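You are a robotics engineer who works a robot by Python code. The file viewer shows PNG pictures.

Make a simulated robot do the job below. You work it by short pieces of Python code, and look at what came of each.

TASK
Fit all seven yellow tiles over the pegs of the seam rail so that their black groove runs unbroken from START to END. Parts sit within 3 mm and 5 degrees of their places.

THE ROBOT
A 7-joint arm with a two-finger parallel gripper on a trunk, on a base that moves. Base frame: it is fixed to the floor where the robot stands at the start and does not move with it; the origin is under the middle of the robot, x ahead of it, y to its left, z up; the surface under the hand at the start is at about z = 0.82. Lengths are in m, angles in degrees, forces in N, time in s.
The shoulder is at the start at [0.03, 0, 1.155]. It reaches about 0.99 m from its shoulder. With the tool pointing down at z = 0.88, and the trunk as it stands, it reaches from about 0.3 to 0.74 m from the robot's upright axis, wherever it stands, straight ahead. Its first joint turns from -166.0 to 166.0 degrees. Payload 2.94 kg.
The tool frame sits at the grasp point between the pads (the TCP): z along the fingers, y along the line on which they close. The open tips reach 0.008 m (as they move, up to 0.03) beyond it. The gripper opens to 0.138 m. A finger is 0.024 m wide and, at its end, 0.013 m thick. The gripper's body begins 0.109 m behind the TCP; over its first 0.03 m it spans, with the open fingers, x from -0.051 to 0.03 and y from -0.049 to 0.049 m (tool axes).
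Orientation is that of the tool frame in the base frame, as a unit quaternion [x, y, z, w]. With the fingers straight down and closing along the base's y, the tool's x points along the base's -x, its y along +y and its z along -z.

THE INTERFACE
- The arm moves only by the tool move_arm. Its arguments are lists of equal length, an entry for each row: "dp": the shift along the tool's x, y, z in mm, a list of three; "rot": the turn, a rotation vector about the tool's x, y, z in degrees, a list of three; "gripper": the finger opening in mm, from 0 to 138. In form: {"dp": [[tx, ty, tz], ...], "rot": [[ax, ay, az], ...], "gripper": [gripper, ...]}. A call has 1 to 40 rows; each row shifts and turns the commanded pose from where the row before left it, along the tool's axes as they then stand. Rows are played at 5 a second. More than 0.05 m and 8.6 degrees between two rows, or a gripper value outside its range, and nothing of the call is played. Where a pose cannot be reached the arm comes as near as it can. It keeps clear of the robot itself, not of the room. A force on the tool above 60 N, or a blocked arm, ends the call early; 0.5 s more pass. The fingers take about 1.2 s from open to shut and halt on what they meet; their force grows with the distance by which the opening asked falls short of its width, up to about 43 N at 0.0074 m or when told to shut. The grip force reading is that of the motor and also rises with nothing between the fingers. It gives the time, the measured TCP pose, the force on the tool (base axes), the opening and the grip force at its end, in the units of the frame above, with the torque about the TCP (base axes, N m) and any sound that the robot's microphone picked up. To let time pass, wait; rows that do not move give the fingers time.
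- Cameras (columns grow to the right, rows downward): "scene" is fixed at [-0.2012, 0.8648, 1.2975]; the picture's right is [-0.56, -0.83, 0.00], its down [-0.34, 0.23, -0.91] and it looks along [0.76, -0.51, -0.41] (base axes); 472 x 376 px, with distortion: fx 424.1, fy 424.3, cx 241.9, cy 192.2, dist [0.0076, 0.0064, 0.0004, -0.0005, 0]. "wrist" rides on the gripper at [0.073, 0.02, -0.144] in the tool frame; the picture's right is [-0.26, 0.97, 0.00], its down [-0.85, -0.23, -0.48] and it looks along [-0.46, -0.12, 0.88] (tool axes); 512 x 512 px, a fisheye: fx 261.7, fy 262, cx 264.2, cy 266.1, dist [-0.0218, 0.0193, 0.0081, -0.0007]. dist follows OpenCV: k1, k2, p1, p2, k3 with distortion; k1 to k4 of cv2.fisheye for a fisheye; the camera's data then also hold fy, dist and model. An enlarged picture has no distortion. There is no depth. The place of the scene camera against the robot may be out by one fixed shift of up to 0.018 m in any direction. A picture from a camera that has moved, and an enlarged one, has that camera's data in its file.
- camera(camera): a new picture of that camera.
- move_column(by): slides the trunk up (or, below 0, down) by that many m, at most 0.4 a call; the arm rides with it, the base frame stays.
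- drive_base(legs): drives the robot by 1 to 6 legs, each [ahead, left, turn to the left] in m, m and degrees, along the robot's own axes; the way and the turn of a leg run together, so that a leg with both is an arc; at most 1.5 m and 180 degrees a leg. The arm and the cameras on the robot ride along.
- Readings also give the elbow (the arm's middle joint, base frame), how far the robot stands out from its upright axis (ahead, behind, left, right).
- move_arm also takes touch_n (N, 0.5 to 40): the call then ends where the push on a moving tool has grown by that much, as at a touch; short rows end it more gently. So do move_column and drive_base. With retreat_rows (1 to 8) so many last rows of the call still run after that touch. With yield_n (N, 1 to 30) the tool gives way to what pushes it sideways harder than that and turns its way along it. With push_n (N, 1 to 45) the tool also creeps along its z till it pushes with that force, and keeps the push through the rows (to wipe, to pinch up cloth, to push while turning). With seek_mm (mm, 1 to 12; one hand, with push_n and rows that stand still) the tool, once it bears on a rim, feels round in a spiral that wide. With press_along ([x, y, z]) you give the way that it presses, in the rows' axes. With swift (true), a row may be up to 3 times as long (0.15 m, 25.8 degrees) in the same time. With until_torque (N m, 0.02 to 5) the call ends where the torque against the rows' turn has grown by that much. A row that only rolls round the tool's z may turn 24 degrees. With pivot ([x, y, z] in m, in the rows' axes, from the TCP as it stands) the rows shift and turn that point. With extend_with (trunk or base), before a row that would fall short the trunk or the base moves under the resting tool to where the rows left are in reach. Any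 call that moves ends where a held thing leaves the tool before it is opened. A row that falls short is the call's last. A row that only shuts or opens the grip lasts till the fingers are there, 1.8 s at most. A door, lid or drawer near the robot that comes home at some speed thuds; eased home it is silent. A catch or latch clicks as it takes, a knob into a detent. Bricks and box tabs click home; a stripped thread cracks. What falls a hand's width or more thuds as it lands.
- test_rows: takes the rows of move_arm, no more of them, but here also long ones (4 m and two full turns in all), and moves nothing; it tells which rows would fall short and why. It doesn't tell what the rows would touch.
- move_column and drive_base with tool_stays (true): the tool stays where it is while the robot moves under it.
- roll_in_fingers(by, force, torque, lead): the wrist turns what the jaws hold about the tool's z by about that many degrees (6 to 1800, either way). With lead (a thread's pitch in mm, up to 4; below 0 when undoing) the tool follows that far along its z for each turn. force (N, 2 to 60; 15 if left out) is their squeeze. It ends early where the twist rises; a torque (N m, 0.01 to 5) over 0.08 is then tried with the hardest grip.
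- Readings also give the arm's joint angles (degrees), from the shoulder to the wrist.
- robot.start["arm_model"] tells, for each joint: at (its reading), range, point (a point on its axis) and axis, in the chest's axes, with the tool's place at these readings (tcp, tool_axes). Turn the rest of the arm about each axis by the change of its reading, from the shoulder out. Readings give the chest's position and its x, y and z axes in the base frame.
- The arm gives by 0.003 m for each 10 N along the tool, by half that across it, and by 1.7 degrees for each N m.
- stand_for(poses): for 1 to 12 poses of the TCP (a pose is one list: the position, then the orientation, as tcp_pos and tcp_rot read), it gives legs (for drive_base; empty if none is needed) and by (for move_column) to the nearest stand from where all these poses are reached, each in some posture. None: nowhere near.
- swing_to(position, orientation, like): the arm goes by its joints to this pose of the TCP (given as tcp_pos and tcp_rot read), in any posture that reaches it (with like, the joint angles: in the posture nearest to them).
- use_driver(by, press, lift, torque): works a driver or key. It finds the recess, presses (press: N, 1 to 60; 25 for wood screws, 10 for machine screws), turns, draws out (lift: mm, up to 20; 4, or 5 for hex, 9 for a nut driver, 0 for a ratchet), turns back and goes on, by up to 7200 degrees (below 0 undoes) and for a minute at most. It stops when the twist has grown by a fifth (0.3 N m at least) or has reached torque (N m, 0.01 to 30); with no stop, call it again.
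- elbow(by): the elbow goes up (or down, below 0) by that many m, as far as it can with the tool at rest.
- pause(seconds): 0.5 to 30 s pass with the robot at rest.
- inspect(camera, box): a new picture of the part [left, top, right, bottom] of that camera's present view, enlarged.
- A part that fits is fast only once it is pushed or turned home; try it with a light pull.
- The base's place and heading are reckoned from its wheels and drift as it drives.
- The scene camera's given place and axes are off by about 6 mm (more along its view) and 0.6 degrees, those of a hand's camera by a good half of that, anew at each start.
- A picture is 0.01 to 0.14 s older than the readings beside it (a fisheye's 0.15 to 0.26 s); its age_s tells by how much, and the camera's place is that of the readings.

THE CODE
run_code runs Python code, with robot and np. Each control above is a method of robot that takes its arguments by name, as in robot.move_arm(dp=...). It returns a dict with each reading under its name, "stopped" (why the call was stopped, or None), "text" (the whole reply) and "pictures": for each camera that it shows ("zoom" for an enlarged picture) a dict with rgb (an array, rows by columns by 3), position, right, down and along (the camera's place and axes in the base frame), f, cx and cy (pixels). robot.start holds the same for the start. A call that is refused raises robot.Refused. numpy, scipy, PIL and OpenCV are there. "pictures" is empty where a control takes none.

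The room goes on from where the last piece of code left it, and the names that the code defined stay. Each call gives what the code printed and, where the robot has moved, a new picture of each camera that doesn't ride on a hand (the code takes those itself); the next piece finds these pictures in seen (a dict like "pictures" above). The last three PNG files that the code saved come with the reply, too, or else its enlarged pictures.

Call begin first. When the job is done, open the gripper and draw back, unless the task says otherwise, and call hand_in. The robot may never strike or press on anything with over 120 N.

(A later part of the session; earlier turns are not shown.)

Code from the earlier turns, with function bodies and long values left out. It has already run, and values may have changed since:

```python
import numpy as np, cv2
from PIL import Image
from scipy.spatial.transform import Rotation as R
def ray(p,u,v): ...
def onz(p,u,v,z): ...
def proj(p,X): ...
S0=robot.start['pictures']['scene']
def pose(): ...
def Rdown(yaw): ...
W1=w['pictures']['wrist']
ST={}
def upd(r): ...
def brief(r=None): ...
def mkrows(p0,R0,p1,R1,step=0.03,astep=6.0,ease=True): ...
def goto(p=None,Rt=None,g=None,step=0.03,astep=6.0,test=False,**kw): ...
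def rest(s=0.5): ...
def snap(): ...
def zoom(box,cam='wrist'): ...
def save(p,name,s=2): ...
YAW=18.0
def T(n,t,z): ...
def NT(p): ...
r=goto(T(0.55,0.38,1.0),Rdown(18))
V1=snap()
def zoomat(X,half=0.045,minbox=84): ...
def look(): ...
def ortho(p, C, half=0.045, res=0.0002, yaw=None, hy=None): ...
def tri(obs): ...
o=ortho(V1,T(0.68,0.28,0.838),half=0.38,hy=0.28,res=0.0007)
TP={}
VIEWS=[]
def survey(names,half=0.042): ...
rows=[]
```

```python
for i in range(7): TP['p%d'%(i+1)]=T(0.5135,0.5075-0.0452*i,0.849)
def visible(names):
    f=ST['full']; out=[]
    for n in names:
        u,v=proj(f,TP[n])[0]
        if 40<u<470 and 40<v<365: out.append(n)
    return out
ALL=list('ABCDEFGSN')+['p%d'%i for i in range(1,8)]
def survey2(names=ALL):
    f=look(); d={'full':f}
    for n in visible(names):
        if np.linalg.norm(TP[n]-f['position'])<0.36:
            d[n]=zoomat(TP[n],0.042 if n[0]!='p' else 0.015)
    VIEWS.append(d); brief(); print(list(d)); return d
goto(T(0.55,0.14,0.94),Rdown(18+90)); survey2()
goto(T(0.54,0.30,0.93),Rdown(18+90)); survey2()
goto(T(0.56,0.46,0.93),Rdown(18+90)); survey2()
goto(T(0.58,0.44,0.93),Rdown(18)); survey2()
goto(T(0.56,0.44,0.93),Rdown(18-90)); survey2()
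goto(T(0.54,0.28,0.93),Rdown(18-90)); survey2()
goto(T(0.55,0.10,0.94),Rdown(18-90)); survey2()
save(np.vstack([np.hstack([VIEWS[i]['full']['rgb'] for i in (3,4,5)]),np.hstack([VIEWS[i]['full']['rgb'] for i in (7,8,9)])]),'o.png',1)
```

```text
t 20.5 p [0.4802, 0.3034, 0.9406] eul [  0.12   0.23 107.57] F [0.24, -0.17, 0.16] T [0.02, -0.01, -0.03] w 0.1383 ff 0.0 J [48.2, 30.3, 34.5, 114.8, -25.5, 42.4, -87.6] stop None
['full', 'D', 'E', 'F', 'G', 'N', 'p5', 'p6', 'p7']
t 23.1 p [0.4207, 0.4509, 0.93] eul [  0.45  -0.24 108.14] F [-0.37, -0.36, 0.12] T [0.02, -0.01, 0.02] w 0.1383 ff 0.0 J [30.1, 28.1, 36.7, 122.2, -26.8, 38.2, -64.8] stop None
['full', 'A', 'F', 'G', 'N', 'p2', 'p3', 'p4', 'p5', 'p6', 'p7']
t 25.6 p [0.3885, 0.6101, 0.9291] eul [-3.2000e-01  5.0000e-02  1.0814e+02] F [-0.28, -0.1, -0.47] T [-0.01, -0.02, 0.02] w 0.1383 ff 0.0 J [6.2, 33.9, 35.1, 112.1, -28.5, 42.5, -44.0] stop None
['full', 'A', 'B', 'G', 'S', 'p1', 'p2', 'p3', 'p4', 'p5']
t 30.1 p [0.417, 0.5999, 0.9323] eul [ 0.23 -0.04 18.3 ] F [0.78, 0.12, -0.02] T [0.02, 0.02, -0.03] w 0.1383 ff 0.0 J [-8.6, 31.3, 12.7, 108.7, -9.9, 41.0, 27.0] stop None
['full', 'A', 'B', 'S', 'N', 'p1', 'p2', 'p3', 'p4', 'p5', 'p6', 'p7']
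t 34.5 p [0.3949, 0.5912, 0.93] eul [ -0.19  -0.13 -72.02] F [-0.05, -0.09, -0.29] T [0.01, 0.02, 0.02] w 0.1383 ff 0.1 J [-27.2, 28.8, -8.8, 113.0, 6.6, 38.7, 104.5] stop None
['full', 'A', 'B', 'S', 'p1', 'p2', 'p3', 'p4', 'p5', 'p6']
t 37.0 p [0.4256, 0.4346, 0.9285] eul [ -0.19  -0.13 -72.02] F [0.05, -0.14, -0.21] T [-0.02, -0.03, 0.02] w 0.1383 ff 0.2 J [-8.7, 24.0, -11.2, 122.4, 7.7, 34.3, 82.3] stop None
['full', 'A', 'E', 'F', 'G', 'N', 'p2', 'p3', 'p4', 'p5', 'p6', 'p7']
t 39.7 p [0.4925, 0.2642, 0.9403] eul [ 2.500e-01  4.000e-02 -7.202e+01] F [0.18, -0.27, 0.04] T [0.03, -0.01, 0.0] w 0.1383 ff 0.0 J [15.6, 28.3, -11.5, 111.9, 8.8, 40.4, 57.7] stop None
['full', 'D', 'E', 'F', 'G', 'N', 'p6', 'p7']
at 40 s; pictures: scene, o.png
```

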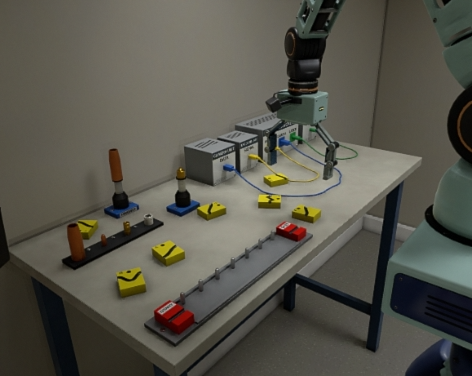

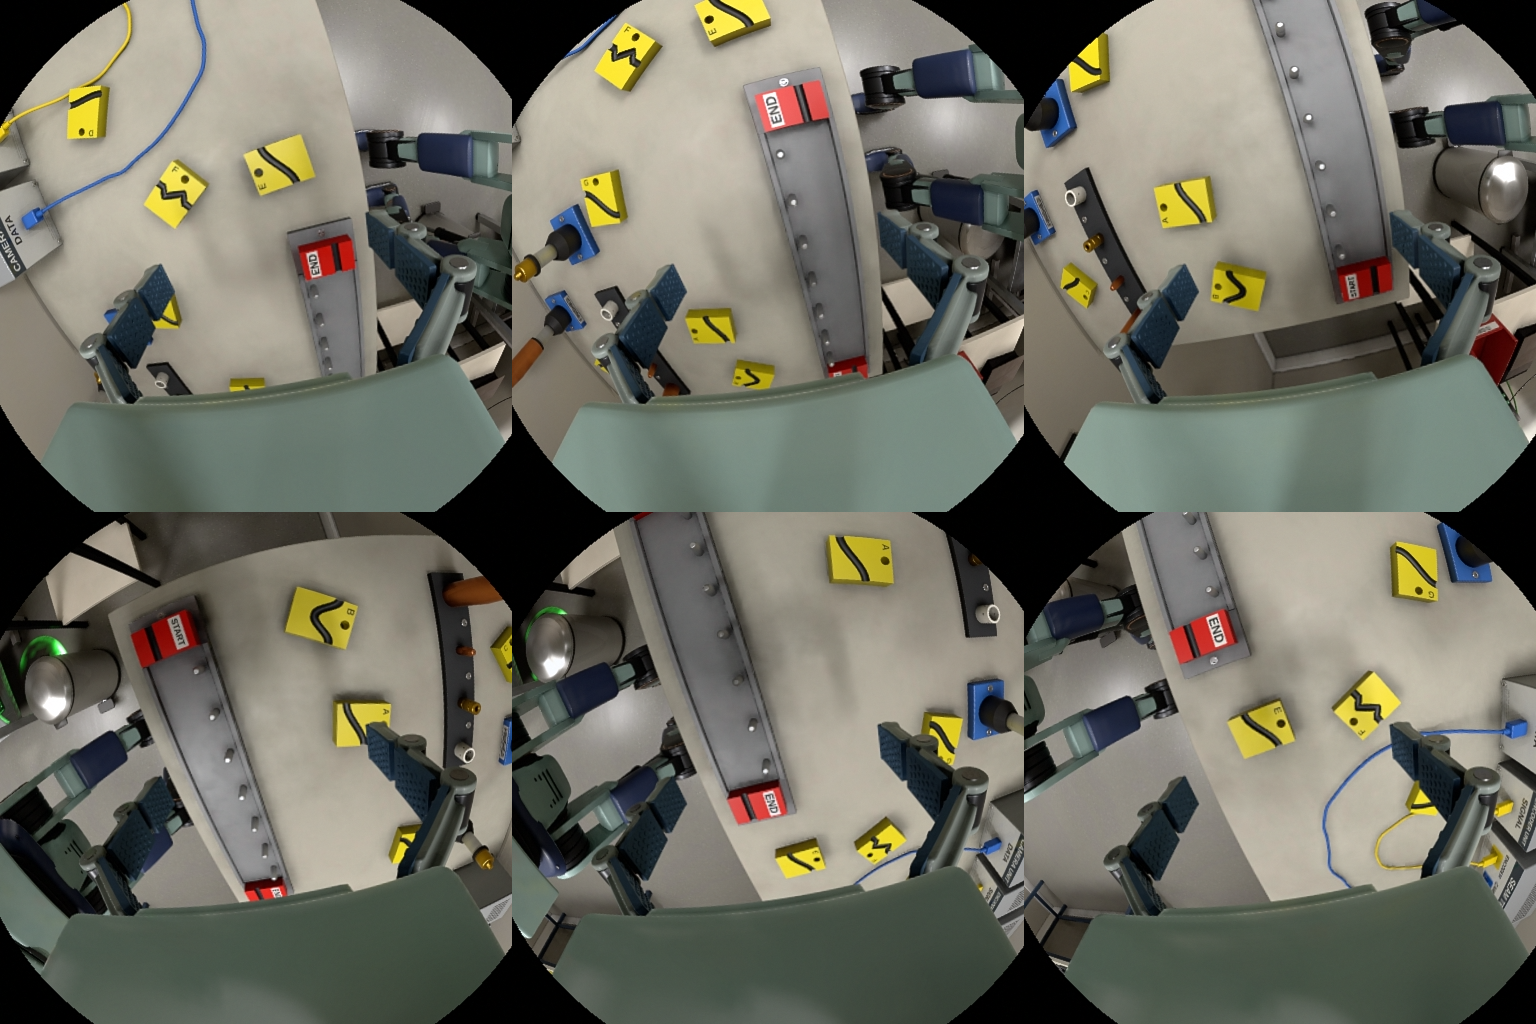

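```python
from scipy.ndimage import map_coordinates, gaussian_filter
from scipy.optimize import least_squares
ANG=dict(A=-10.5,B=-28.7,C=125,D=64.8,E=5.2,F=-146.4,G=-102.6)
TW,TL_,HO,HR=0.043,0.056,0.020,0.00435
def sample(p,X,sig=0.8):
    if '_g' not in p: p['_g']=np.stack([gaussian_filter(p['rgb'][...,k].astype(np.float32),sig) for k in range(3)],-1)
    sh=X.shape[:-1]; uv=proj(p,X.reshape(-1,3))
    return np.stack([map_coordinates(p['_g'][...,k],[uv[:,1],uv[:,0]],order=1,mode='nearest') for k in range(3)],-1).reshape(*sh,3)
def axes(yaw):
    a=np.array([np.cos(np.radians(yaw)),np.sin(np.radians(yaw)),0]); return a,np.array([-a[1],a[0],0])
def find_hole(p,H,search=0.007):
    res=0.00015; o=ortho(p,H,search+0.007,res,yaw=0).astype(np.float32); g=np.log(o[...,:2].mean(-1)+10)
    n=int(0.0065/res); yy,xx=np.mgrid[-n:n+1,-n:n+1]; rr=np.hypot(yy,xx)*res
    k=((rr>HR+0.0002)&(rr<HR+0.0016)).astype(np.float32); k/=k.sum(); k2=((rr<HR-0.0002)&(rr>HR-0.0016)).astype(np.float32); k2/=k2.sum()
    yel=((o[...,0]+o[...,1])/2-o[...,2])
    sc=cv2.filter2D(yel,-1,k-k2); c=(sc.shape[0]-1)/2
    yy,xx=np.mgrid[:sc.shape[0],:sc.shape[1]]; sc[np.hypot(yy-c,xx-c)*res>search]=-1e9
    i,j=np.unravel_index(sc.argmax(),sc.shape); C=np.array(H)+np.array([-(i-c)*res,-(j-c)*res,0])
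    for it in range(2):
        th=np.linspace(0,2*np.pi,48,endpoint=False); rs=np.linspace(HR-0.0012,HR+0.0012,49)
        D=np.stack([np.cos(th),np.sin(th),0*th],1); s=sample(p,C+D[:,None]*rs[None,:,None]); y=(s[...,0]+s[...,1])/2-0.5*s[...,2]
        gr=np.gradient(y,axis=1); gr=gaussian_filter(gr,(0,1.5)); k=gr.argmax(1); P=C+D*rs[k][:,None]
        f=least_squares(lambda x:(np.hypot(P[:,0]-x[0],P[:,1]-x[1])-x[2])*1e3,[C[0],C[1],HR],loss='cauchy',f_scale=0.1,x_scale=1e-3)
        C=np.array([f.x[0],f.x[1],C[2]])
    return C,f.x[2],np.median(np.abs(f.fun)),sc.max()
def fit_tile(p,C,yaw,search=0.007):
    a,l=axes(yaw); H,rad,e,sc=find_hole(p,np.array(C)+a*HO,search)
    def edges(H,yaw):
        a,l=axes(yaw); c=H-a*HO; s=np.linspace(-0.88,0.88,30)[:,None]
        return [(c+a*TL_/2+l*s*TW/2,a),(c+l*TW/2+a*s*TL_/2,l),(c-a*TL_/2+l*s*TW/2,-a),(c-l*TW/2+a*s*TL_/2,-l)]
    best=None
    for dy in np.arange(-5,5.01,0.5):
        t=0
        for P,nn in edges(H,yaw+dy):
            d=sample(p,P-nn*0.0006)-sample(p,P+nn*0.0006); t+=np.minimum(np.linalg.norm(d,axis=1),40).sum()
        if best is None or t>best[0]: best=(t,yaw+dy)
    yaw=best[1]; lines=[];errs=[]
    for P,nn in edges(H,yaw):
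        rs=np.linspace(-0.0013,0.0013,53); s=sample(p,P[:,None]+nn*rs[None,:,None])
        gr=gaussian_filter(np.linalg.norm(np.gradient(s,axis=1),axis=2),(0,1.5)); k=gr.argmax(1); off=rs[k]
        x=np.linspace(-1,1,len(P)); f=least_squares(lambda q:(q[0]+q[1]*x-off*1e3),[np.median(off)*1e3,0],loss='cauchy',f_scale=0.08)
        lines.append((P[0]+nn*(f.x[0]-f.x[1])/1e3,P[-1]+nn*(f.x[0]+f.x[1])/1e3)); errs.append(np.percentile(np.abs(f.fun),60))
    cs=[]
    for i in range(4):
        (p0,p1),(q0,q1)=lines[i],lines[(i+1)%4]
        s=np.linalg.solve(np.stack([(p1-p0)[:2],-(q1-q0)[:2]],1),(q0-p0)[:2]); cs.append(p0+(p1-p0)*s[0])
    cs=np.array(cs) # TL, BL, BR, TR
    d=(cs[0]-cs[1])+(cs[3]-cs[2]); yaw=np.degrees(np.arctan2(d[1],d[0]))
    return dict(H=H,rad=rad,he=e,sc=sc,cs=cs,c=cs.mean(0),yaw=yaw,errs=np.array(errs),L=np.linalg.norm(d)/2,W=np.linalg.norm((cs[0]-cs[3])+(cs[1]-cs[2]))/2)
FITS={}
for i,d in enumerate(VIEWS):
    for n in 'ABCDEFG':
        if n in d:
            f=fit_tile(d[n],TP[n],ANG[n]+YAW); FITS[i,n]=f
for (i,n),f in sorted(FITS.items(),key=lambda x:(x[0][1],x[0][0])):
    print(n,i,(NT(f['c'])*1e3).round(1)[:2],(NT(f['H'])*1e3).round(1)[:2],'yaw %.1f L %.1f W %.1f r %.2f he %.2f sc %.0f'%(f['yaw']-YAW,f['L']*1e3,f['W']*1e3,f['rad']*1e3,f['he'],f['sc']),f['errs'].round(2))
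```

```text
A 0 [654.  418.3] [674.9 414.3] yaw -10.8 L 56.1 W 43.3 r 4.33 he 0.02 sc 62 [0.05 0.03 0.02 0.02]
A 1 [655.2 418.4] [676.  414.8] yaw -11.4 L 56.4 W 43.2 r 4.44 he 0.48 sc 37 [0.32 0.93 0.   0.06]
A 4 [656.5 418.2] [677.3 414.2] yaw -11.0 L 56.1 W 43.6 r 4.34 he 0.01 sc 55 [0.05 0.07 0.   0.06]
A 5 [654.9 415.5] [675.7 411.6] yaw -10.7 L 55.9 W 43.2 r 4.34 he 0.02 sc 69 [0.04 0.03 0.02 0.02]
A 6 [655.9 419. ] [676.8 415. ] yaw -10.7 L 56.2 W 43.8 r 4.40 he 0.00 sc 78 [0.04 0.03 0.01 0.03]
A 7 [656.2 419.3] [676.6 414.6] yaw -10.6 L 56.4 W 43.5 r 5.17 he 0.23 sc 42 [0.21 0.02 0.08 0.53]
A 8 [656.5 421.4] [677.3 417.5] yaw -10.6 L 56.2 W 43.5 r 4.37 he 0.02 sc 32 [0.07 0.03 0.01 0.06]
B 0 [634.5 526.4] [653.1 516.2] yaw -28.8 L 56.1 W 43.4 r 4.36 he 0.01 sc 55 [0.04 0.02 0.   0.04]
B 5 [635.3 523.6] [653.9 513.3] yaw -28.9 L 56.1 W 43.3 r 4.35 he 0.01 sc 48 [0.04 0.04 0.02 0.02]
B 6 [636.3 527.9] [654.6 518. ] yaw -28.4 L 55.6 W 43.7 r 4.40 he 0.01 sc 56 [0.05 0.3  0.6  0.02]
B 7 [636.1 527.8] [654.7 517.7] yaw -28.6 L 56.1 W 43.5 r 4.36 he 0.02 sc 46 [0.04 0.03 0.   0.24]
C 0 [868.7 460.5] [857.2 478.4] yaw 124.1 L 56.1 W 43.3 r 3.34 he 0.06 sc 49 [0.09 0.03 0.14 0.96]
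D 2 [690.5 -22.1] [696.8  -2.7] yaw 69.5 L 54.6 W 41.9 r 3.34 he 0.05 sc 58 [0.31 0.43 0.76 0.55]
D 3 [691.  -25.4] [698.5  -6.4] yaw 66.9 L 55.0 W 42.2 r 3.37 he 0.05 sc 52 [0.36 0.08 0.98 0.58]
D 9 [692.7 -17.2] [699.2   1.4] yaw 70.0 L 54.9 W 41.9 r 4.84 he 0.46 sc 2 [0.59 0.44 0.42 0.91]
E 1 [522.2  97.3] [543.3  99.2] yaw 5.1 L 56.1 W 43.3 r 4.30 he 0.03 sc 50 [0.05 0.04 0.05 0.04]
E 2 [521.4  98.8] [542.5 100.8] yaw 5.6 L 56.0 W 43.2 r 4.32 he 0.03 sc 111 [0.04 0.03 0.04 0.03]
E 3 [524.7 109.7] [544.7 111.3] yaw 6.4 L 55.6 W 41.6 r 3.47 he 0.17 sc 43 [0.03 0.73 0.63 0.78]
E 8 [524.6  99.3] [545.7 101.2] yaw 5.0 L 56.2 W 43.6 r 4.35 he 0.01 sc 90 [0.05 0.05 0.02 0.08]
E 9 [524.3 101.9] [545.4 103.9] yaw 5.3 L 56.2 W 43.5 r 4.37 he 0.02 sc 75 [0.02 0.02 0.   0.02]
F 1 [629.4  94.9] [611.7  86.1] yaw -151.1 L 54.2 W 42.6 r 4.17 he 0.55 sc 25 [0.52 0.8  0.11 0.41]
F 2 [630.5  97. ] [612.8  85.3] yaw -146.6 L 56.1 W 43.3 r 4.36 he 0.01 sc 43 [0.06 0.02 0.01 0.02]
F 3 [627.4  94.6] [610.1  85.5] yaw -151.7 L 57.7 W 41.8 r 3.89 he 0.31 sc 9 [0.17 0.86 0.75 0.41]
F 4 [618.8  97.3] [603.   84.8] yaw -143.7 L 55.9 W 45.0 r 3.80 he 0.34 sc 30 [0.76 0.68 0.77 0.19]
F 8 [618.   99.8] [602.2  86.9] yaw -141.3 L 55.6 W 44.0 r 4.13 he 0.44 sc 35 [0.5  1.09 0.78 0.46]
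F 9 [617.2 103.3] [599.5  93.5] yaw -151.4 L 55.8 W 41.5 r 4.11 he 0.49 sc 28 [0.7  1.05 0.84 0.5 ]
G 0 [701.7 227. ] [698.2 206.4] yaw -99.0 L 55.3 W 42.9 r 3.80 he 0.40 sc 43 [0.28 1.09 0.68 0.51]
G 1 [714.4 223.3] [709.6 202.6] yaw -103.1 L 56.1 W 43.6 r 4.36 he 0.02 sc 93 [0.04 0.06 0.   0.06]
G 2 [709.9 231.9] [704.2 212.5] yaw -105.2 L 56.1 W 42.2 r 4.03 he 0.28 sc 3 [0.84 0.45 0.92 0.31]
G 3 [714.5 226.1] [708.5 207.5] yaw -105.5 L 57.7 W 41.9 r 4.00 he 0.38 sc 1 [1.41 0.99 0.5  0.27]
G 4 [715.2 223.6] [710.4 203. ] yaw -103.1 L 56.0 W 42.9 r 4.32 he 0.03 sc 83 [0.05 0.06 0.07 0.05]
G 5 [713.9 222.5] [709.3 201.9] yaw -103.0 L 55.8 W 42.8 r 4.27 he 0.03 sc 107 [0.05 0.08 0.07 0.08]
G 8 [708.  232.4] [705.5 212.8] yaw -97.9 L 55.7 W 44.7 r 3.87 he 0.40 sc 30 [1.03 0.95 0.07 0.73]
G 9 [716.4 229.2] [711.6 208.4] yaw -102.3 L 56.0 W 44.1 r 4.29 he 0.06 sc 45 [0.17 0.14 0.01 0.28]
at 40 s; pictures: none, as the robot has not moved
```

```python
TP['D']=T(0.6915,-0.0215,0.838);TP['C']=T(0.869,0.461,0.838);TP['E']=T(0.523,0.099,0.838);TP['F']=T(0.631,0.097,0.838);TP['G']=T(0.7145,0.2245,0.838);TP['A']=T(0.655,0.4185,0.838);TP['B']=T(0.635,0.526,0.838)
HO=0.0212; TW=0.0433
def good(f): return f['he']<0.07 and abs(f['rad']-HR)<0.00015
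OBS=[]  # view, point name, picture, pixel
for i,d in enumerate(VIEWS):
    for n in 'ABCDEFG':
        if n in d:
            f=fit_tile(d[n],TP[n],ANG[n]+YAW); FITS[i,n]=f
            if good(f):
                OBS.append((i,n+'h',d[n],proj(d[n],f['H'])[0]))
                for k in range(4):
                    if f['errs'][k]<0.12 and f['errs'][(k+1)%4]<0.12: OBS.append((i,n+str(k),d[n],proj(d[n],f['cs'][k])[0]))
                print(n,i,(NT(f['c'])*1e3).round(1)[:2],'yaw %.1f L %.1f W %.1f'%(f['yaw']-YAW,f['L']*1e3,f['W']*1e3),f['errs'].round(2))
def corr(p,x,dv=None):
    q={k:v for k,v in p.items()}
    M=np.stack([p['right'],p['down'],p['along']],1); U,_,Vt=np.linalg.svd(M); M=U@Vt
    q['position']=np.array(p['position'])+M@x[:3]*1e-3; M=M@R.from_rotvec(np.radians(x[3:6])).as_matrix()
    q['right'],q['down'],q['along']=M.T
    return q
names='ABCDEFG'
def model(n,k,tp,g):
    a,l=axes(tp[2]); c=np.array([tp[0]*1e-3,tp[1]*1e-3,g[0]*1e-3]); L,W,H=g[1:4]*1e-3
    return c+{'h':a*H,'0':a*L/2+l*W/2,'1':-a*L/2+l*W/2,'2':-a*L/2-l*W/2,'3':a*L/2-l*W/2}[k]
def resid(x):
    out=[]
    for i,nm,p,uv in OBS:
        j=names.index(nm[0]); X=model(nm[0],nm[1],x[10+3*j:13+3*j],x[6:10]); q=corr(p,x)
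        out.append((proj(q,X)[0]-uv)/p['f']*np.linalg.norm(X-q['position'])*1e3)
    return np.concatenate(out+[x[:3]*0.02,x[3:6]*0.2])
x0=np.array([0]*6+[838,56,43.3,21.2]+sum([[TP[n][0]*1e3,TP[n][1]*1e3,ANG[n]+YAW] for n in names],[]),float)
sol=least_squares(resid,x0,loss='soft_l1',f_scale=0.3); x=sol.x
print(x[:10].round(3)); rr=sol.fun[:-6].reshape(-1,2); print('rms',np.sqrt((rr**2).mean()))
print('sd',np.sqrt(np.diag(np.linalg.pinv(sol.jac.T@sol.jac)))[:10].round(2))
for i in range(len(VIEWS)):
    m=[k for k,o in enumerate(OBS) if o[0]==i]
    if m: print(i,len(m),rr[m].mean(0).round(2),rr[m].std(0).round(2))
for j,n in enumerate(names): print(n,(NT(np.array([x[10+3*j],x[11+3*j],0]))).round(1)[:2],round(x[12+3*j]-YAW,1))
```

```text
A 0 [654.  418.3] yaw -10.8 L 56.1 W 43.3 [0.03 0.03 0.02 0.03]
B 0 [634.5 526.5] yaw -28.8 L 56.2 W 43.5 [0.03 0.03 0.02 0.03]
E 1 [522.2  97.3] yaw 5.2 L 56.2 W 43.3 [0.03 0.04 0.03 0.05]
F 1 [632.1  95.1] yaw -147.0 L 57.4 W 43.4 [0.03 0.04 0.29 0.03]
G 1 [714.4 223.4] yaw -103.1 L 56.5 W 43.6 [0.03 0.06 0.03 0.05]
E 2 [521.4  98.8] yaw 5.6 L 56.0 W 43.3 [0.02 0.03 0.02 0.04]
F 2 [630.6  97. ] yaw -146.7 L 56.2 W 43.3 [0.02 0.02 0.01 0.03]
E 3 [522.8  96.2] yaw 5.3 L 56.6 W 43.7 [0.02 0.02 0.02 0.01]
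F 3 [632.4  93.9] yaw -146.8 L 56.3 W 43.4 [0.02 0.02 0.02 0.02]
A 4 [656.4 418.2] yaw -11.1 L 56.2 W 43.6 [0.03 0.08 0.02 0.06]
F 4 [633.6  95.6] yaw -146.7 L 55.9 W 42.9 [0.04 0.05 0.05 0.03]
G 4 [715.2 223.6] yaw -103.1 L 56.0 W 42.9 [0.04 0.06 0.06 0.05]
A 5 [654.9 415.5] yaw -10.7 L 55.9 W 43.2 [0.02 0.02 0.02 0.02]
B 5 [635.3 523.6] yaw -28.9 L 56.1 W 43.3 [0.   0.04 0.01 0.04]
G 5 [713.9 222.5] yaw -103.0 L 55.7 W 42.8 [0.04 0.11 0.06 0.08]
A 6 [655.6 419. ] yaw -10.7 L 56.8 W 43.8 [0.03 0.02 0.03 0.02]
B 6 [635.8 528.3] yaw -28.8 L 56.8 W 44.0 [0.04 0.85 0.2  0.03]
B 7 [635.6 528. ] yaw -28.7 L 57.2 W 43.6 [0.03 0.02 0.47 0.99]
A 8 [656.3 421.4] yaw -10.6 L 56.5 W 43.5 [0.07 0.02 0.08 0.05]
E 8 [524.5  99.3] yaw 5.1 L 56.3 W 43.6 [0.03 0.05 0.03 0.05]
F 8 [634.4  96.5] yaw -147.0 L 56.5 W 43.9 [0.02 0.02 0.02 0.02]
E 9 [524.3 101.9] yaw 5.3 L 56.3 W 43.5 [0.02 0.02 0.02 0.02]
F 9 [634.   99.6] yaw -146.8 L 56.6 W 43.7 [0.02 0.02 0.01 0.02]
G 9 [716.5 229.3] yaw -102.5 L 56.6 W 44.2 [0.15 0.22 0.08 0.26]
[ 4.67000e-01  1.01240e+01 -9.37600e+00  4.32000e-01 -9.00000e-02
  9.60000e-02  8.52268e+02  5.59190e+01  4.30460e+01  2.11470e+01]
rms 0.8883996632584875
code12:34: RuntimeWarning: invalid value encountered in sqrt
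  print('sd',np.sqrt(np.diag(np.linalg.pinv(sol.jac.T@sol.jac)))[:10].round(2))
sd [ 0.9  13.78 24.8   0.14  0.17  0.12 28.16  0.29  0.33  0.26]
0 10 [-0.09 -0.12] [0.36 0.4 ]
1 13 [ 0.91 -0.63] [0.37 0.34]
2 10 [0.47 0.06] [0.34 0.2 ]
3 10 [-0.17  0.69] [0.25 0.67]
4 15 [ 0.08 -1.53] [0.27 1.45]
5 15 [-0.53  0.67] [0.32 0.39]
6 7 [-0.9  -0.91] [0.56 0.2 ]
7 2 [ 0.17 -0.41] [0.03 0.1 ]
8 15 [0.   0.36] [0.38 0.68]
9 11 [-0.3   0.96] [0.81 0.81]
A [655.7 418.4] -10.9
B [635.7 525.4] -28.9
C [860.6 409.8] 170.6
D [646.6  19.9] 57.4
E [523.7  98.6] 5.3
F [632.7  97.2] -146.7
G [713.9 225. ] -102.8
at 40 s; pictures: none, as the robot has not moved
```

```python
TP['D']=T(0.700,-0.029,0.838);TP['C']=T(0.8804,0.467,0.838)
for i,d in enumerate(VIEWS):
    for n in 'CD':
        if n in d:
            f=fit_tile(d[n],TP[n],ANG[n]+YAW); FITS[i,n]=f
            if good(f):
                OBS.append((i,n+'h',d[n],proj(d[n],f['H'])[0]))
                for k in range(4):
                    if f['errs'][k]<0.12 and f['errs'][(k+1)%4]<0.12: OBS.append((i,n+str(k),d[n],proj(d[n],f['cs'][k])[0]))
                print(n,i,(NT(f['c'])*1e3).round(1)[:2],'yaw %.1f L %.1f W %.1f'%(f['yaw']-YAW,f['L']*1e3,f['W']*1e3),f['errs'].round(2))
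NV=len(VIEWS)
def viewcorr(q,v,tp):
    q=dict(q); Rv=R.from_rotvec(np.radians(v[3:])); 
    q['position']=tp+Rv.apply(q['position']-tp)+v[:3]*1e-3
    for k in('right','down','along'): q[k]=Rv.apply(q[k])
    return q
def resid(x):
    out=[]; V=x[31:].reshape(-1,6); cache={}
    for i,nm,p,uv in OBS:
        j=names.index(nm[0]); X=model(nm[0],nm[1],x[10+3*j:13+3*j],x[6:10])
        if id(p) not in cache: cache[id(p)]=viewcorr(corr(p,x),V[i],p['tp'])
        q=cache[id(p)]
        out.append((proj(q,X)[0]-uv)/p['f']*np.linalg.norm(X-q['position'])*1e3/0.1)
    return np.concatenate(out+[x[:3]/2.0,x[3:6]/0.25,(V[:,:3]/0.7).ravel(),(V[:,3:]/0.15).ravel()])
x0=np.array([0]*6+[838,56,43.3,21.2]+sum([[TP[n][0]*1e3,TP[n][1]*1e3,ANG[n]+YAW] for n in names],[])+[0]*6*NV,float)
sol=least_squares(resid,x0,loss='soft_l1',f_scale=2,max_nfev=25); x=sol.x
print(x[:10].round(3)); rr=sol.fun[:2*len(OBS)]*0.1; print('rms',np.sqrt((rr**2).mean()),np.median(abs(rr)))
print('sd',np.sqrt(np.diag(np.linalg.pinv(sol.jac.T@sol.jac)))[:10].round(2))
print(x[31:].reshape(-1,6).round(2))
for j,n in enumerate(names): print(n,(NT(np.array([x[10+3*j],x[11+3*j],0]))).round(1)[:2],round(x[12+3*j]-YAW,1))
XC=x[:6].copy(); XS=x.copy()
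rows=[]
for i in (4,6,7,8):
    d=VIEWS[i]; rows.append(np.hstack([ortho(viewcorr(corr(d['p%d'%k],XC),x[31+6*i:37+6*i],d['full']['tp']),TP['p%d'%k],0.016,0.00016) if 'p%d'%k in d else np.zeros((200,200,3),np.uint8) for k in range(1,8)]))
save(np.vstack(rows),'o.png',1)
z=zoom([140,280,215,345],'scene'); save(z,'z0.png')
```

```text
C 0 [881.1 467.6] yaw 125.5 L 56.2 W 43.6 [0.01 0.03 0.02 0.03]
D 2 [699.7 -29.3] yaw 65.0 L 56.0 W 43.2 [0.04 0.05 0.04 0.06]
D 3 [701.2 -33.1] yaw 64.8 L 56.2 W 43.1 [0.07 0.08 0.04 0.07]
[ 9.73000e-01  1.07900e+00  1.49200e+00 -1.55000e-01 -1.21000e-01
  1.00000e-02  8.38792e+02  5.58910e+01  4.31320e+01  2.11570e+01]
rms 0.09889918758226085 0.047139872174267905
sd [0.35 1.07 1.93 0.07 0.08 0.09 2.23 0.1  0.08 0.04]
[[-0.16 -0.02  0.04 -0.15  0.23  0.02]
 [-0.18  0.09 -0.35  0.1   0.47  0.04]
 [-0.05 -0.03  0.22 -0.02  0.26 -0.21]
 [-0.2   0.57 -0.28  0.12 -0.08  0.06]
 [-0.95 -0.25  0.03 -0.42 -0.2  -0.15]
 [-0.43  0.84  0.35 -0.14 -0.32 -0.12]
 [-0.05 -0.34 -0.39 -0.54  0.54 -0.21]
 [-0.01  0.11  0.01  0.14 -0.01  0.07]
 [-0.06 -0.34 -0.25  0.14  0.32 -0.14]
 [-0.18 -0.61 -0.15 -0.25  0.3  -0.18]]
A [655.2 418.1] -10.9
B [635.7 525.9] -28.8
C [880.5 467.1] 125.5
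D [700.4 -29.3] 64.8
E [523.4  99.1] 5.3
F [632.2  96.8] -146.9
G [713.9 224.6] -103.1
at 40 s; pictures: o.png, z0.png
```

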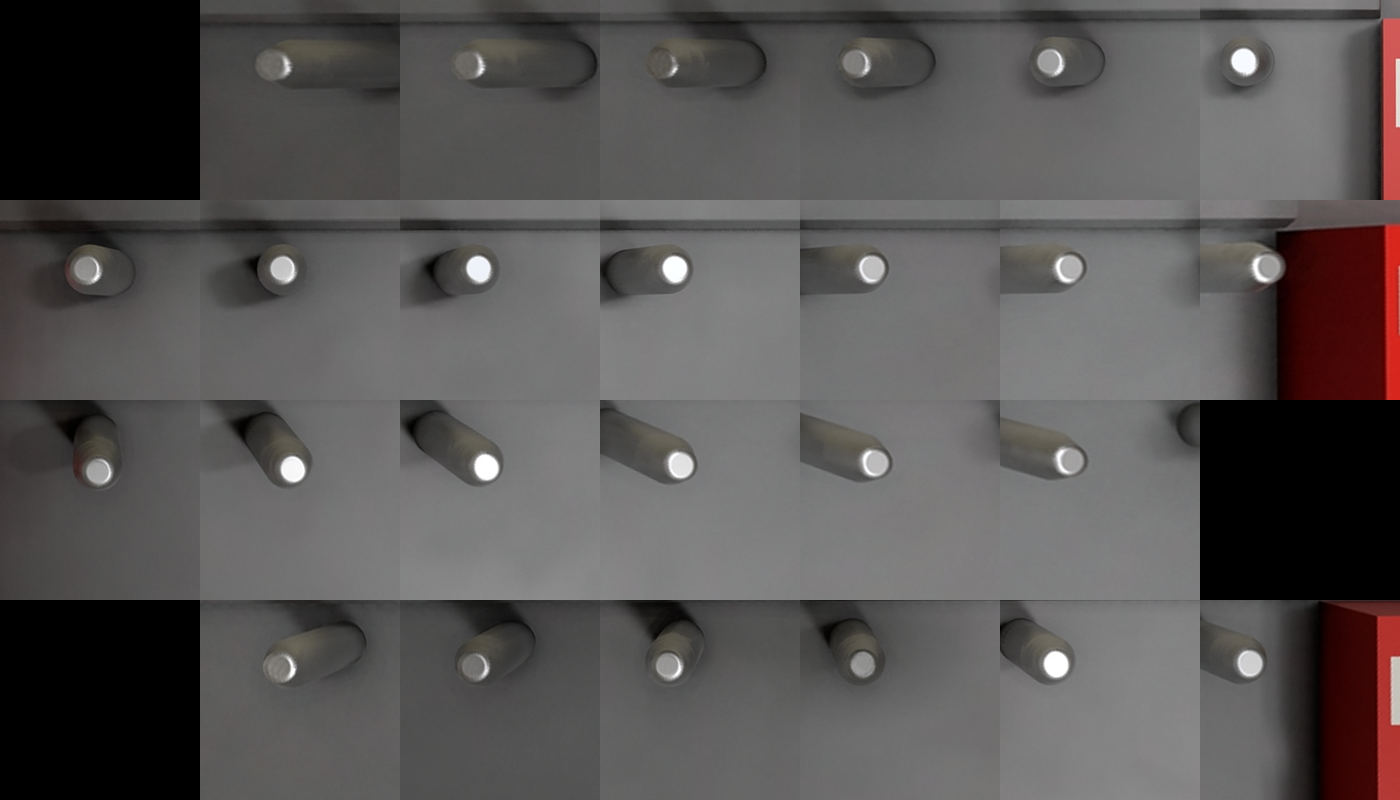

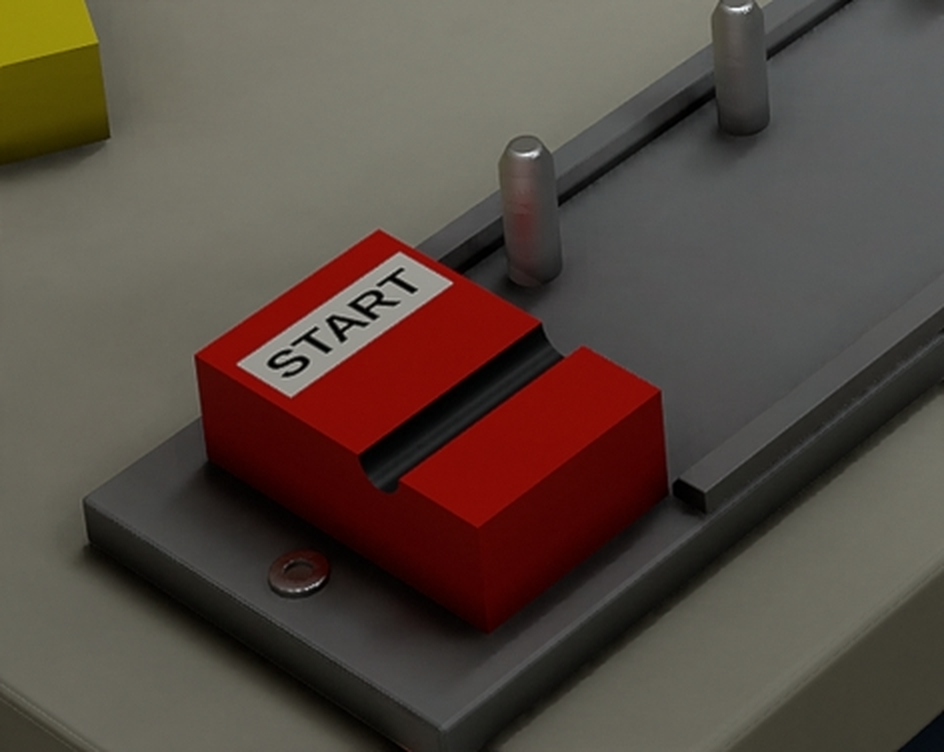

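```python
man={4:{2:(74,65),3:(69,64),4:(63,63),5:(55,63),6:(50,62),7:(44,61)},6:{1:(86,69),2:(82,69),3:(78,68),4:(75,68),5:(72,68),6:(70,68),7:(68,67)},7:{1:(98,71),2:(93,69),3:(87,66),4:(81,65),5:(75,63),6:(70,61)},8:{2:(80,68),3:(73,67),4:(67,65),5:(62,64),6:(56,64),7:(50,63)}}
PEG={}
for k in range(1,8):
    o=[]
    for i in man:
        if k in man[i]:
            d=VIEWS[i]; q=viewcorr(corr(d['p%d'%k],XC),XS[31+6*i:37+6*i],d['full']['tp']); u,v=man[i][k]
            X=TP['p%d'%k]+T(-(v-99.5)*0.00016,-(u-99.5)*0.00016,0); o.append((q,*proj(q,X)[0]))
    PEG[k]=tri(o); print(k,(NT(PEG[k])*1e3).round(1))
TILE={n:(np.array([XS[10+3*j]*1e-3,XS[11+3*j]*1e-3,0.8388]),XS[12+3*j]) for j,n in enumerate(names)}
goto(T(0.59,0.30,0.92),Rdown(-72),g=56); rest(); brief()
goto(T(0.59,0.30,0.865)); rest(); brief()
r=goto(T(0.59,0.30,0.835),step=0.002,touch_n=3); print(r['text']); rest(); brief()
```

```text
1 [518.7 508.3 852.8]
2 [518.8 464.4 851. ]
3 [519.  420.5 851. ]
4 [519.2 376.5 851.1]
5 [519.3 332.6 851.4]
6 [519.5 288.7 851.5]
7 [519.4 245.1 852.2]
t 42.5 p [0.4692, 0.467, 0.9215] eul [ 2.500e-01  4.000e-02 -7.218e+01] F [0.2, -0.23, -0.1] T [-0.01, 0.04, 0.02] w 0.056 ff 0.1 J [-9.6, 30.2, -10.2, 112.6, 8.5, 37.6, 84.3] stop None
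t 43.8 p [0.4674, 0.4648, 0.8645] eul [  0.12   0.23 -72.02] F [-0.09, 0.01, 0.31] T [-0.02, -0.01, 0.0] w 0.056 ff 0.0 J [-8.3, 37.2, -8.7, 113.1, 10.5, 30.3, 82.6] stop None
STOPPED stopped in row 11: the force on the tool changed by as much as was asked; the commanded pose now lies on the row's line, as far along as the tool got
t: 46.5
tcp_pos: [0.4705, 0.4688, 0.8484]
tcp_rot: [0.588, 0.809, 0.002, -0.001]
wrist_force: [0.5, 0.2, 1.2]
torque: [0.01, 0.02, 0.0]
width: 0.056
finger_force: 0.0
joint angles: [-8.2, 39.4, -8.3, 112.4, 11.0, 28.9, 82.4]
elbow: [0.2748, 0.4251, 1.4097]
joints allow a turn about the tool's z of: [130.0, -320.0]
trunk travel left (down, up): [-0.375, 0.079]
robot x, y, heading: [0.0175, 0.3085, 18.2]
stands out: [0.531, 0.283, 0.283, 0.283]
chest position: [0.0158, 0.308, 1.1534]
chest axes: [[0.9499, 0.3126, 0.0], [-0.3126, 0.9499, 0.0], [0.0, 0.0, 1.0]]
stopped in row 11: the force on the tool changed by as much as was asked; the commanded pose now lies on the row's line, as far along as the tool got
t 47.0 p [0.4698, 0.4674, 0.8504] eul [  0.12   0.23 -72.02] F [0.04, 0.48, 0.21] T [-0.02, -0.01, -0.02] w 0.056 ff 0.1 J [-8.1, 39.4, -8.3, 112.3, 11.0, 28.9, 82.2] stop None
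at 47 s; pictures: scene
```

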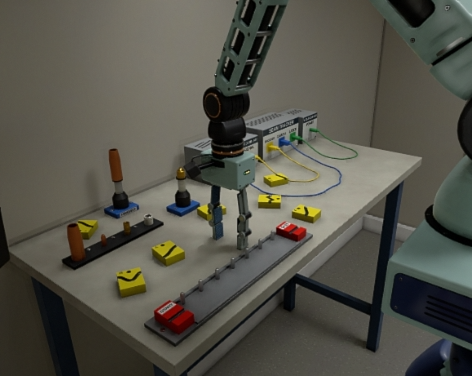

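```python
CM={'p':ST['p'].copy(),'R':ST['R']}
def go(p=None,Rt=None,g=None,step=0.03,astep=6.0,gain=0.25,**kw):
    p=CM['p'] if p is None else np.array(p,float); Rt=CM['R'] if Rt is None else Rt
    if g is None: g=ST['g']
    dp,rot=mkrows(CM['p'],CM['R'],p,Rt,step,astep,ease='touch_n' not in kw); ST['g']=g
    for i in range(0,len(dp),40):
        r=upd(robot.move_arm(dp=dp[i:i+40],rot=rot[i:i+40],gripper=[g]*len(dp[i:i+40]),**kw))
        if r['stopped']: break
    if r['stopped']:
        print('STOPPED',r['stopped']); d=p-CM['p']; rest()
        s=np.clip((ST['p']-CM['p'])@d/max(d@d,1e-12),-1,1); CM['p']=CM['p']+d*s
        if np.linalg.norm(CM['p']-ST['p'])>0.006: CM['p']=ST['p'].copy()
        if (CM['R'].inv()*ST['R']).magnitude()>0.02: CM['R']=ST['R']
    else:
        CM['p']=p.copy(); CM['R']=Rt
        if np.linalg.norm(p-ST['p'])>0.006: print('OFF',(ST['p']-p).round(4))
        elif gain:
            CM['p']=p+gain*(ST['p']-p); CM['R']=Rt*R.from_rotvec(gain*(Rt.inv()*ST['R']).as_rotvec())
    return r
def grip(g):
    ST['g']=g; return upd(robot.move_arm(dp=[[0,0,0]],rot=[[0,0,0]],gripper=[g]))
def yawof(Rt):
    x=-Rt.as_matrix()[:,0]; return np.degrees(np.arctan2(x[1],x[0]))
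def wrap(a): return (a+180)%360-180
def recam(p):
    # camera corrected, and set on the estimated (commanded) tool pose in place of the noisy reading
    q=corr(p,XC); Rd=CM['R']*p['tR'].inv()
    q['position']=CM['p']+Rd.apply(q['position']-p['tp'])
    for k in('right','down','along'): q[k]=Rd.apply(q[k])
    return q
LT,WT=0.0559,0.04313
def meas_tile(c,yaw,search=0.007,name='z0.png'):
    look(); z=zoomat(c,0.038); q=recam(z); f=fit_tile(q,c,yaw,search)
    f=fit_tile(q,f['c'] if good(f) else c,f['yaw'] if good(f) else yaw,search)
    o=ortho(q,f['c'],0.045,0.00015,yaw=f['yaw'])
    a,l=axes(f['yaw'])
    for X in list(f['cs'])+[f['H']]:
        d=X-f['c']; cv2.circle(o,(int(round(299.5-d@l/0.00015)),int(round(299.5-d@a/0.00015))),4,(255,0,255),1)
    f['o']=o; f['q']=q
    print('tile',(NT(f['c'])*1e3).round(1),'yaw %.2f L %.2f W %.2f r %.2f he %.2f'%(f['yaw'],f['L']*1e3,f['W']*1e3,f['rad']*1e3,f['he']),f['errs'].round(2))
    if name: save(np.hstack([o,cv2.resize(ST['full']['rgb'],(600,600))]),name,1)
    return f
go(CM['p']+[0,0,0.075],Rdown(-72),g=80)
c,th=TILE['E']
go([c[0],c[1],0.925],Rdown(20)); go([c[0],c[1],0.89],Rdown(th+90)); brief()
f=meas_tile(c,th); brief(); print(CM['p'],yawof(CM['R']))
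```

```text
t 56.6 p [0.467, 0.2568, 0.8887] eul [  0.16   0.38 113.41] F [0.3, -0.3, 0.1] T [0.02, -0.04, 0.0] w 0.0798 ff 0.0 J [51.1, 35.1, 29.9, 117.6, -30.7, 35.0, -95.1] stop None
tile [524.2  97.4 838.8] yaw 23.36 L 56.38 W 43.64 r 4.39 he 0.01 [0.02 0.03 0.01 0.02]
t 57.1 p [0.4667, 0.2567, 0.8886] eul [  0.16   0.38 113.26] F [0.23, 0.15, -0.15] T [0.01, -0.01, 0.02] w 0.0798 ff 0.1 J [51.1, 35.1, 29.9, 117.6, -30.6, 34.9, -95.0] stop None
[0.46708135 0.25619491 0.889675  ] 113.31365882371915
at 57 s; pictures: scene, z0.png
```

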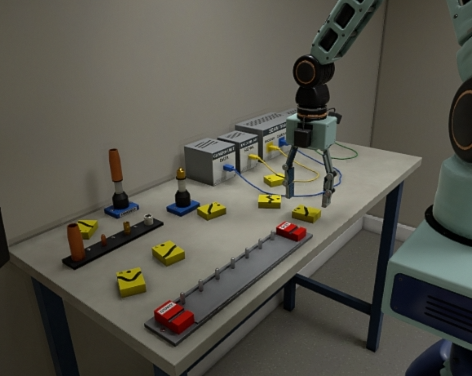

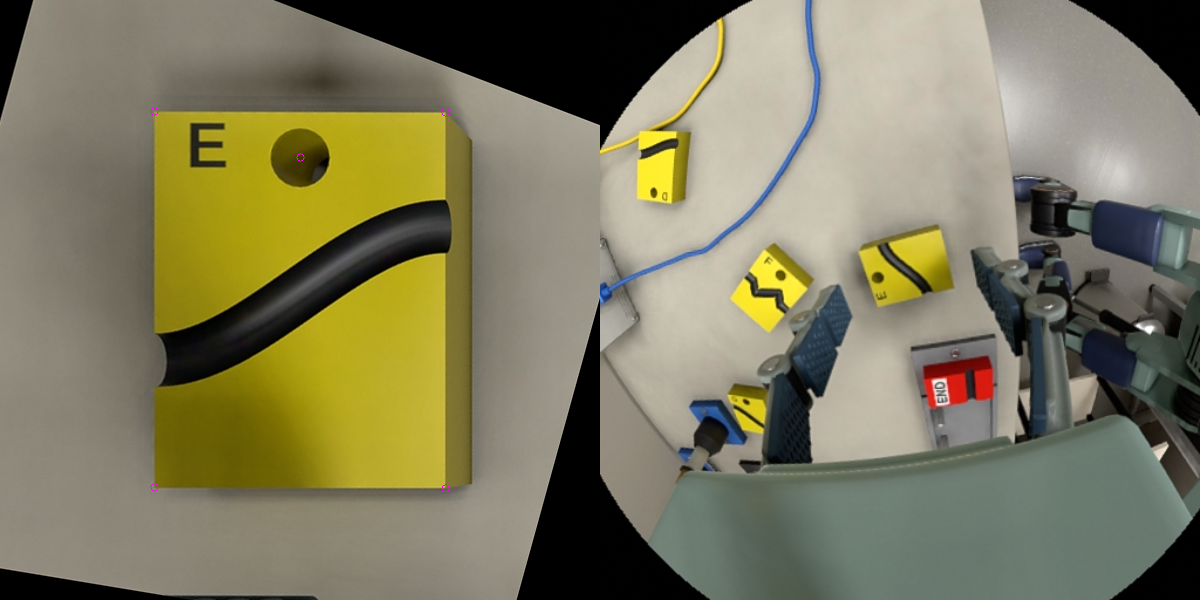

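```python
def truepos(f):
    s=(f['L']+f['W'])/(LT+WT); o=f['q']['position']
    return o+(f['c']-o)/s, o+(f['H']-o)/s
def pick(f,sign,depth=0.0155,gopen=72,lift=0.06):
    c,H=truepos(f); print('top',(NT(c)*1e3).round(1))
    Rt=Rdown(f['yaw']+90*sign)
    go([c[0],c[1],c[2]+depth+0.02],Rt,g=gopen,gain=0,step=0.015)
    r=go([c[0],c[1],c[2]+depth],gain=0,step=0.005,touch_n=5); brief()
    if r['stopped']: return False
    grip(60); grip(49); rest(); brief()
    go(CM['p']+[0,0,lift],gain=0,step=0.012); brief()
    return True
def held(sign,name='z0.png'):
    c=CM['p']+CM['R'].apply([0,0,ST.get('hz',0.0155)]); yaw=yawof(CM['R'])-90*sign
    f=meas_tile(c,yaw,name=name); c,H=truepos(f)
    h=dict(c=CM['R'].inv().apply(c-CM['p']),H=CM['R'].inv().apply(H-CM['p']),dyaw=wrap(f['yaw']-yawof(CM['R'])),f=f)
    print('in hand c',(h['c']*1e3).round(2),'H',(h['H']*1e3).round(2),'dyaw %.2f'%h['dyaw'])
    return h
ok=pick(f,+1)
if ok: h=held(+1)
```

```text
top [524.   96.6 840.7]
t 59.2 p [0.4676, 0.2548, 0.8567] eul [  0.22   0.28 113.26] F [-0.4, 1.2, -1.0] T [0.0, 0.0, 0.03] w 0.072 ff 0.0 J [48.4, 39.3, 26.4, 117.2, -33.8, 31.1, -92.6] stop None
t 60.9 p [0.4677, 0.255, 0.857] eul [-1.6000e-01  3.0000e-02  1.1326e+02] F [-0.03, -0.48, 0.14] T [0.02, -0.01, 0.03] w 0.056 ff 33.1 J [48.7, 39.3, 26.6, 117.3, -33.7, 30.8, -92.8] stop None
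t 62.6 p [0.4687, 0.2556, 0.9157] eul [-1.6000e-01  3.0000e-02  1.1326e+02] F [-0.7, 0.4, -1.9] T [0.04, 0.0, 0.02] w 0.056 ff 33.5 J [53.5, 32.2, 32.5, 117.0, -27.7, 38.2, -97.8] stop None
tile [522.1  94.3 900.7] yaw 23.27 L 55.25 W 42.77 r 4.30 he 0.01 [0.03 0.04 0.06 0.02]
in hand c [ 1.45  1.97 17.13] H [  1.5  -19.18  17.13] dyaw -90.10
at 63 s; pictures: scene, z0.png
```

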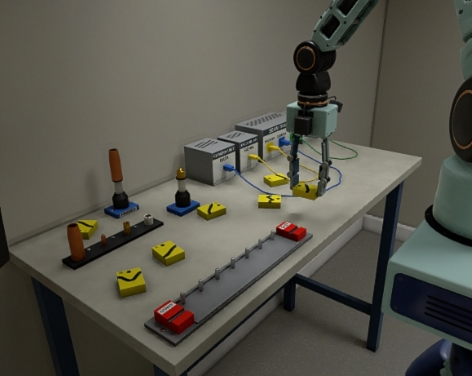

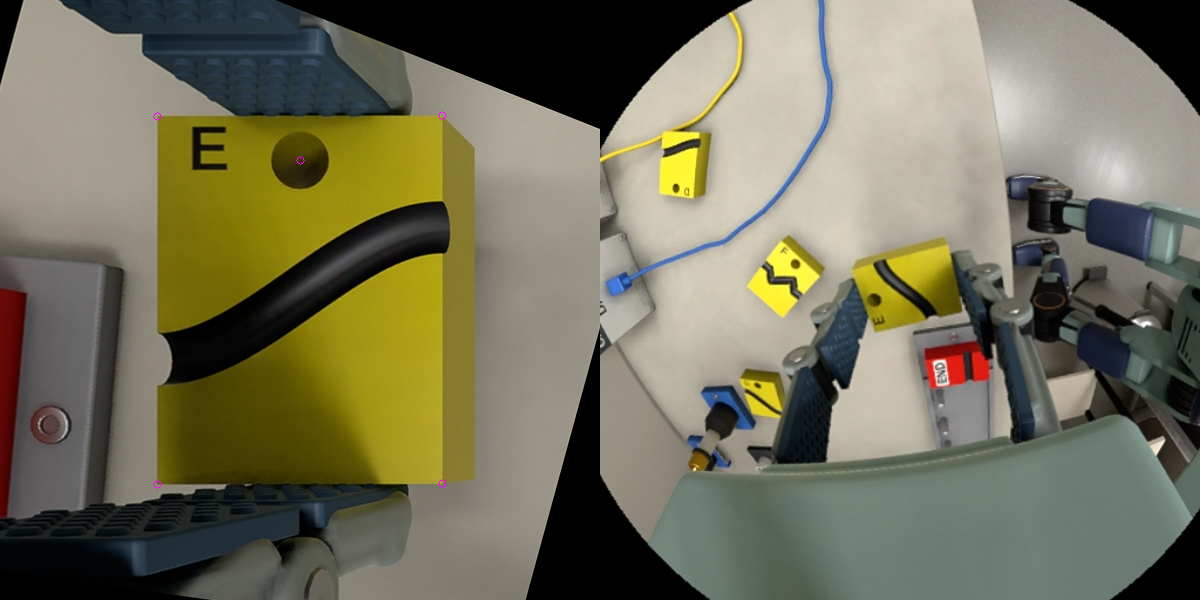

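```python
PITCH=0.04393; RY=18.17; PZ=0.8515
P4=T(0.5191,0.3766,PZ)
def pegpos(k,P4=None,ry=None):
    P4=globals()['P4'] if P4 is None else P4
    return P4+axes(RY if ry is None else ry)[1]*(4-k)*PITCH
def find_peg(q,C,search=0.004):
    res=0.00008; o=ortho(q,C,search+0.004,res,yaw=0).astype(np.float32); g=gaussian_filter(o.mean(-1),1.2)
    gy,gx=np.gradient(g); c=(g.shape[0]-1)/2; best=None
    mag=np.hypot(gx,gy)+1e-6; wgt=np.sqrt(mag); ux,uy=gx/mag,gy/mag
    A,B=(wgt*(ux*ux-uy*uy)).astype(np.float32),(wgt*2*ux*uy).astype(np.float32)
    n=int(0.003/res); yy,xx=np.mgrid[-n:n+1,-n:n+1]; rr=np.hypot(yy,xx)*res; th=np.arctan2(yy,xx)
    k=np.exp(-((rr-0.002)/0.00025)**2); k/=k.sum()
    sc=cv2.filter2D(A,-1,(k*np.cos(2*th)).astype(np.float32))+cv2.filter2D(B,-1,(k*np.sin(2*th)).astype(np.float32))
    Y,X=np.mgrid[:sc.shape[0],:sc.shape[1]]; sc[np.hypot(Y-c,X-c)*res>search]=-1e9
    i,j=np.unravel_index(sc.argmax(),sc.shape)
    return np.array(C)+np.array([-(i-c)*res,-(j-c)*res,0]),sc.max()
def meas_rail(ks,show=True):
    pts={};ims=[]
    for k in ks:
        q=recam(zoomat(pegpos(k),0.012)); C,sc=find_peg(q,pegpos(k)); pts[k]=C
        o=ortho(q,C,0.008,0.00008); cv2.circle(o,(100,100),25,(255,0,255),1); ims.append(o)
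        print(' peg',k,(NT(C)*1e3).round(2)[:2],'sc %.2f'%sc)
    cam=q['position']; K=np.array([4-k for k in ks])*PITCH; Z=np.array([pts[k][0]+1j*pts[k][1] for k in ks])
    A=np.stack([np.ones(len(K)),K],1); co=np.linalg.lstsq(A.astype(complex),Z,rcond=None)[0]
    s=abs(co[1]); ry=np.degrees(np.angle(co[1]))-90; p4=np.array([co[0].real,co[0].imag,PZ]); p4=cam+(p4-cam)/s
    print('rail p4',(NT(p4)*1e3).round(2),'yaw %.2f scale %.4f'%(ry,s),'res',(abs(A@co-Z)*1e3).round(2))
    return dict(P4=p4,ry=ry,s=s,im=np.hstack(ims),pts=pts,cam=cam)
TH=0.0165
def over(h,peg,ry,clear):
    Rt=Rdown(ry-h['dyaw']); p=peg-Rt.apply(h['H'])+[0,0,TH+clear]
    return p,Rt
p,Rt=over(h,pegpos(1),RY,0.008)
go([p[0],p[1],0.925],Rt); go(p,Rt,step=0.012); brief()
h=held(+1); m=meas_rail([2,3,4,5]); save(m['im'],'z1.png',1.5)
p,Rt=over(h,pegpos(1,m['P4'],m['ry']),m['ry'],0.008); print('shift',(NT(p-CM['p'])*1e3).round(2),yawof(Rt)-yawof(CM['R']))
```

```text
t 68.2 p [0.3168, 0.6402, 0.8922] eul [  0.13  -0.19 108.14] F [-0.4, -0.1, -0.1] T [-0.02, 0.01, -0.04] w 0.056 ff 33.2 J [-6.4, 34.4, 29.8, 118.4, -29.4, 34.5, -33.3] stop None
tile [500.  506.6 877.4] yaw 17.90 L 54.56 W 42.34 r 4.23 he 0.02 [0.04 0.03 0.04 0.02]
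in hand c [ 1.95 -1.01 18.97] H [  2.09 -22.16  18.95] dyaw -90.33
 peg 2 [519.03 462.34] sc 3.24
 peg 3 [519.31 418.61] sc 3.67
 peg 4 [519.64 375.04] sc 3.78
 peg 5 [519.9  331.23] sc 3.40
rail p4 [519.83 374.62 850.49] yaw 18.38 scale 0.9945 res [0.   0.04 0.08 0.04]
shift [-2.66 -1.88  1.04] 0.48014512257601893
at 69 s; pictures: scene, z0.png, z1.png
```

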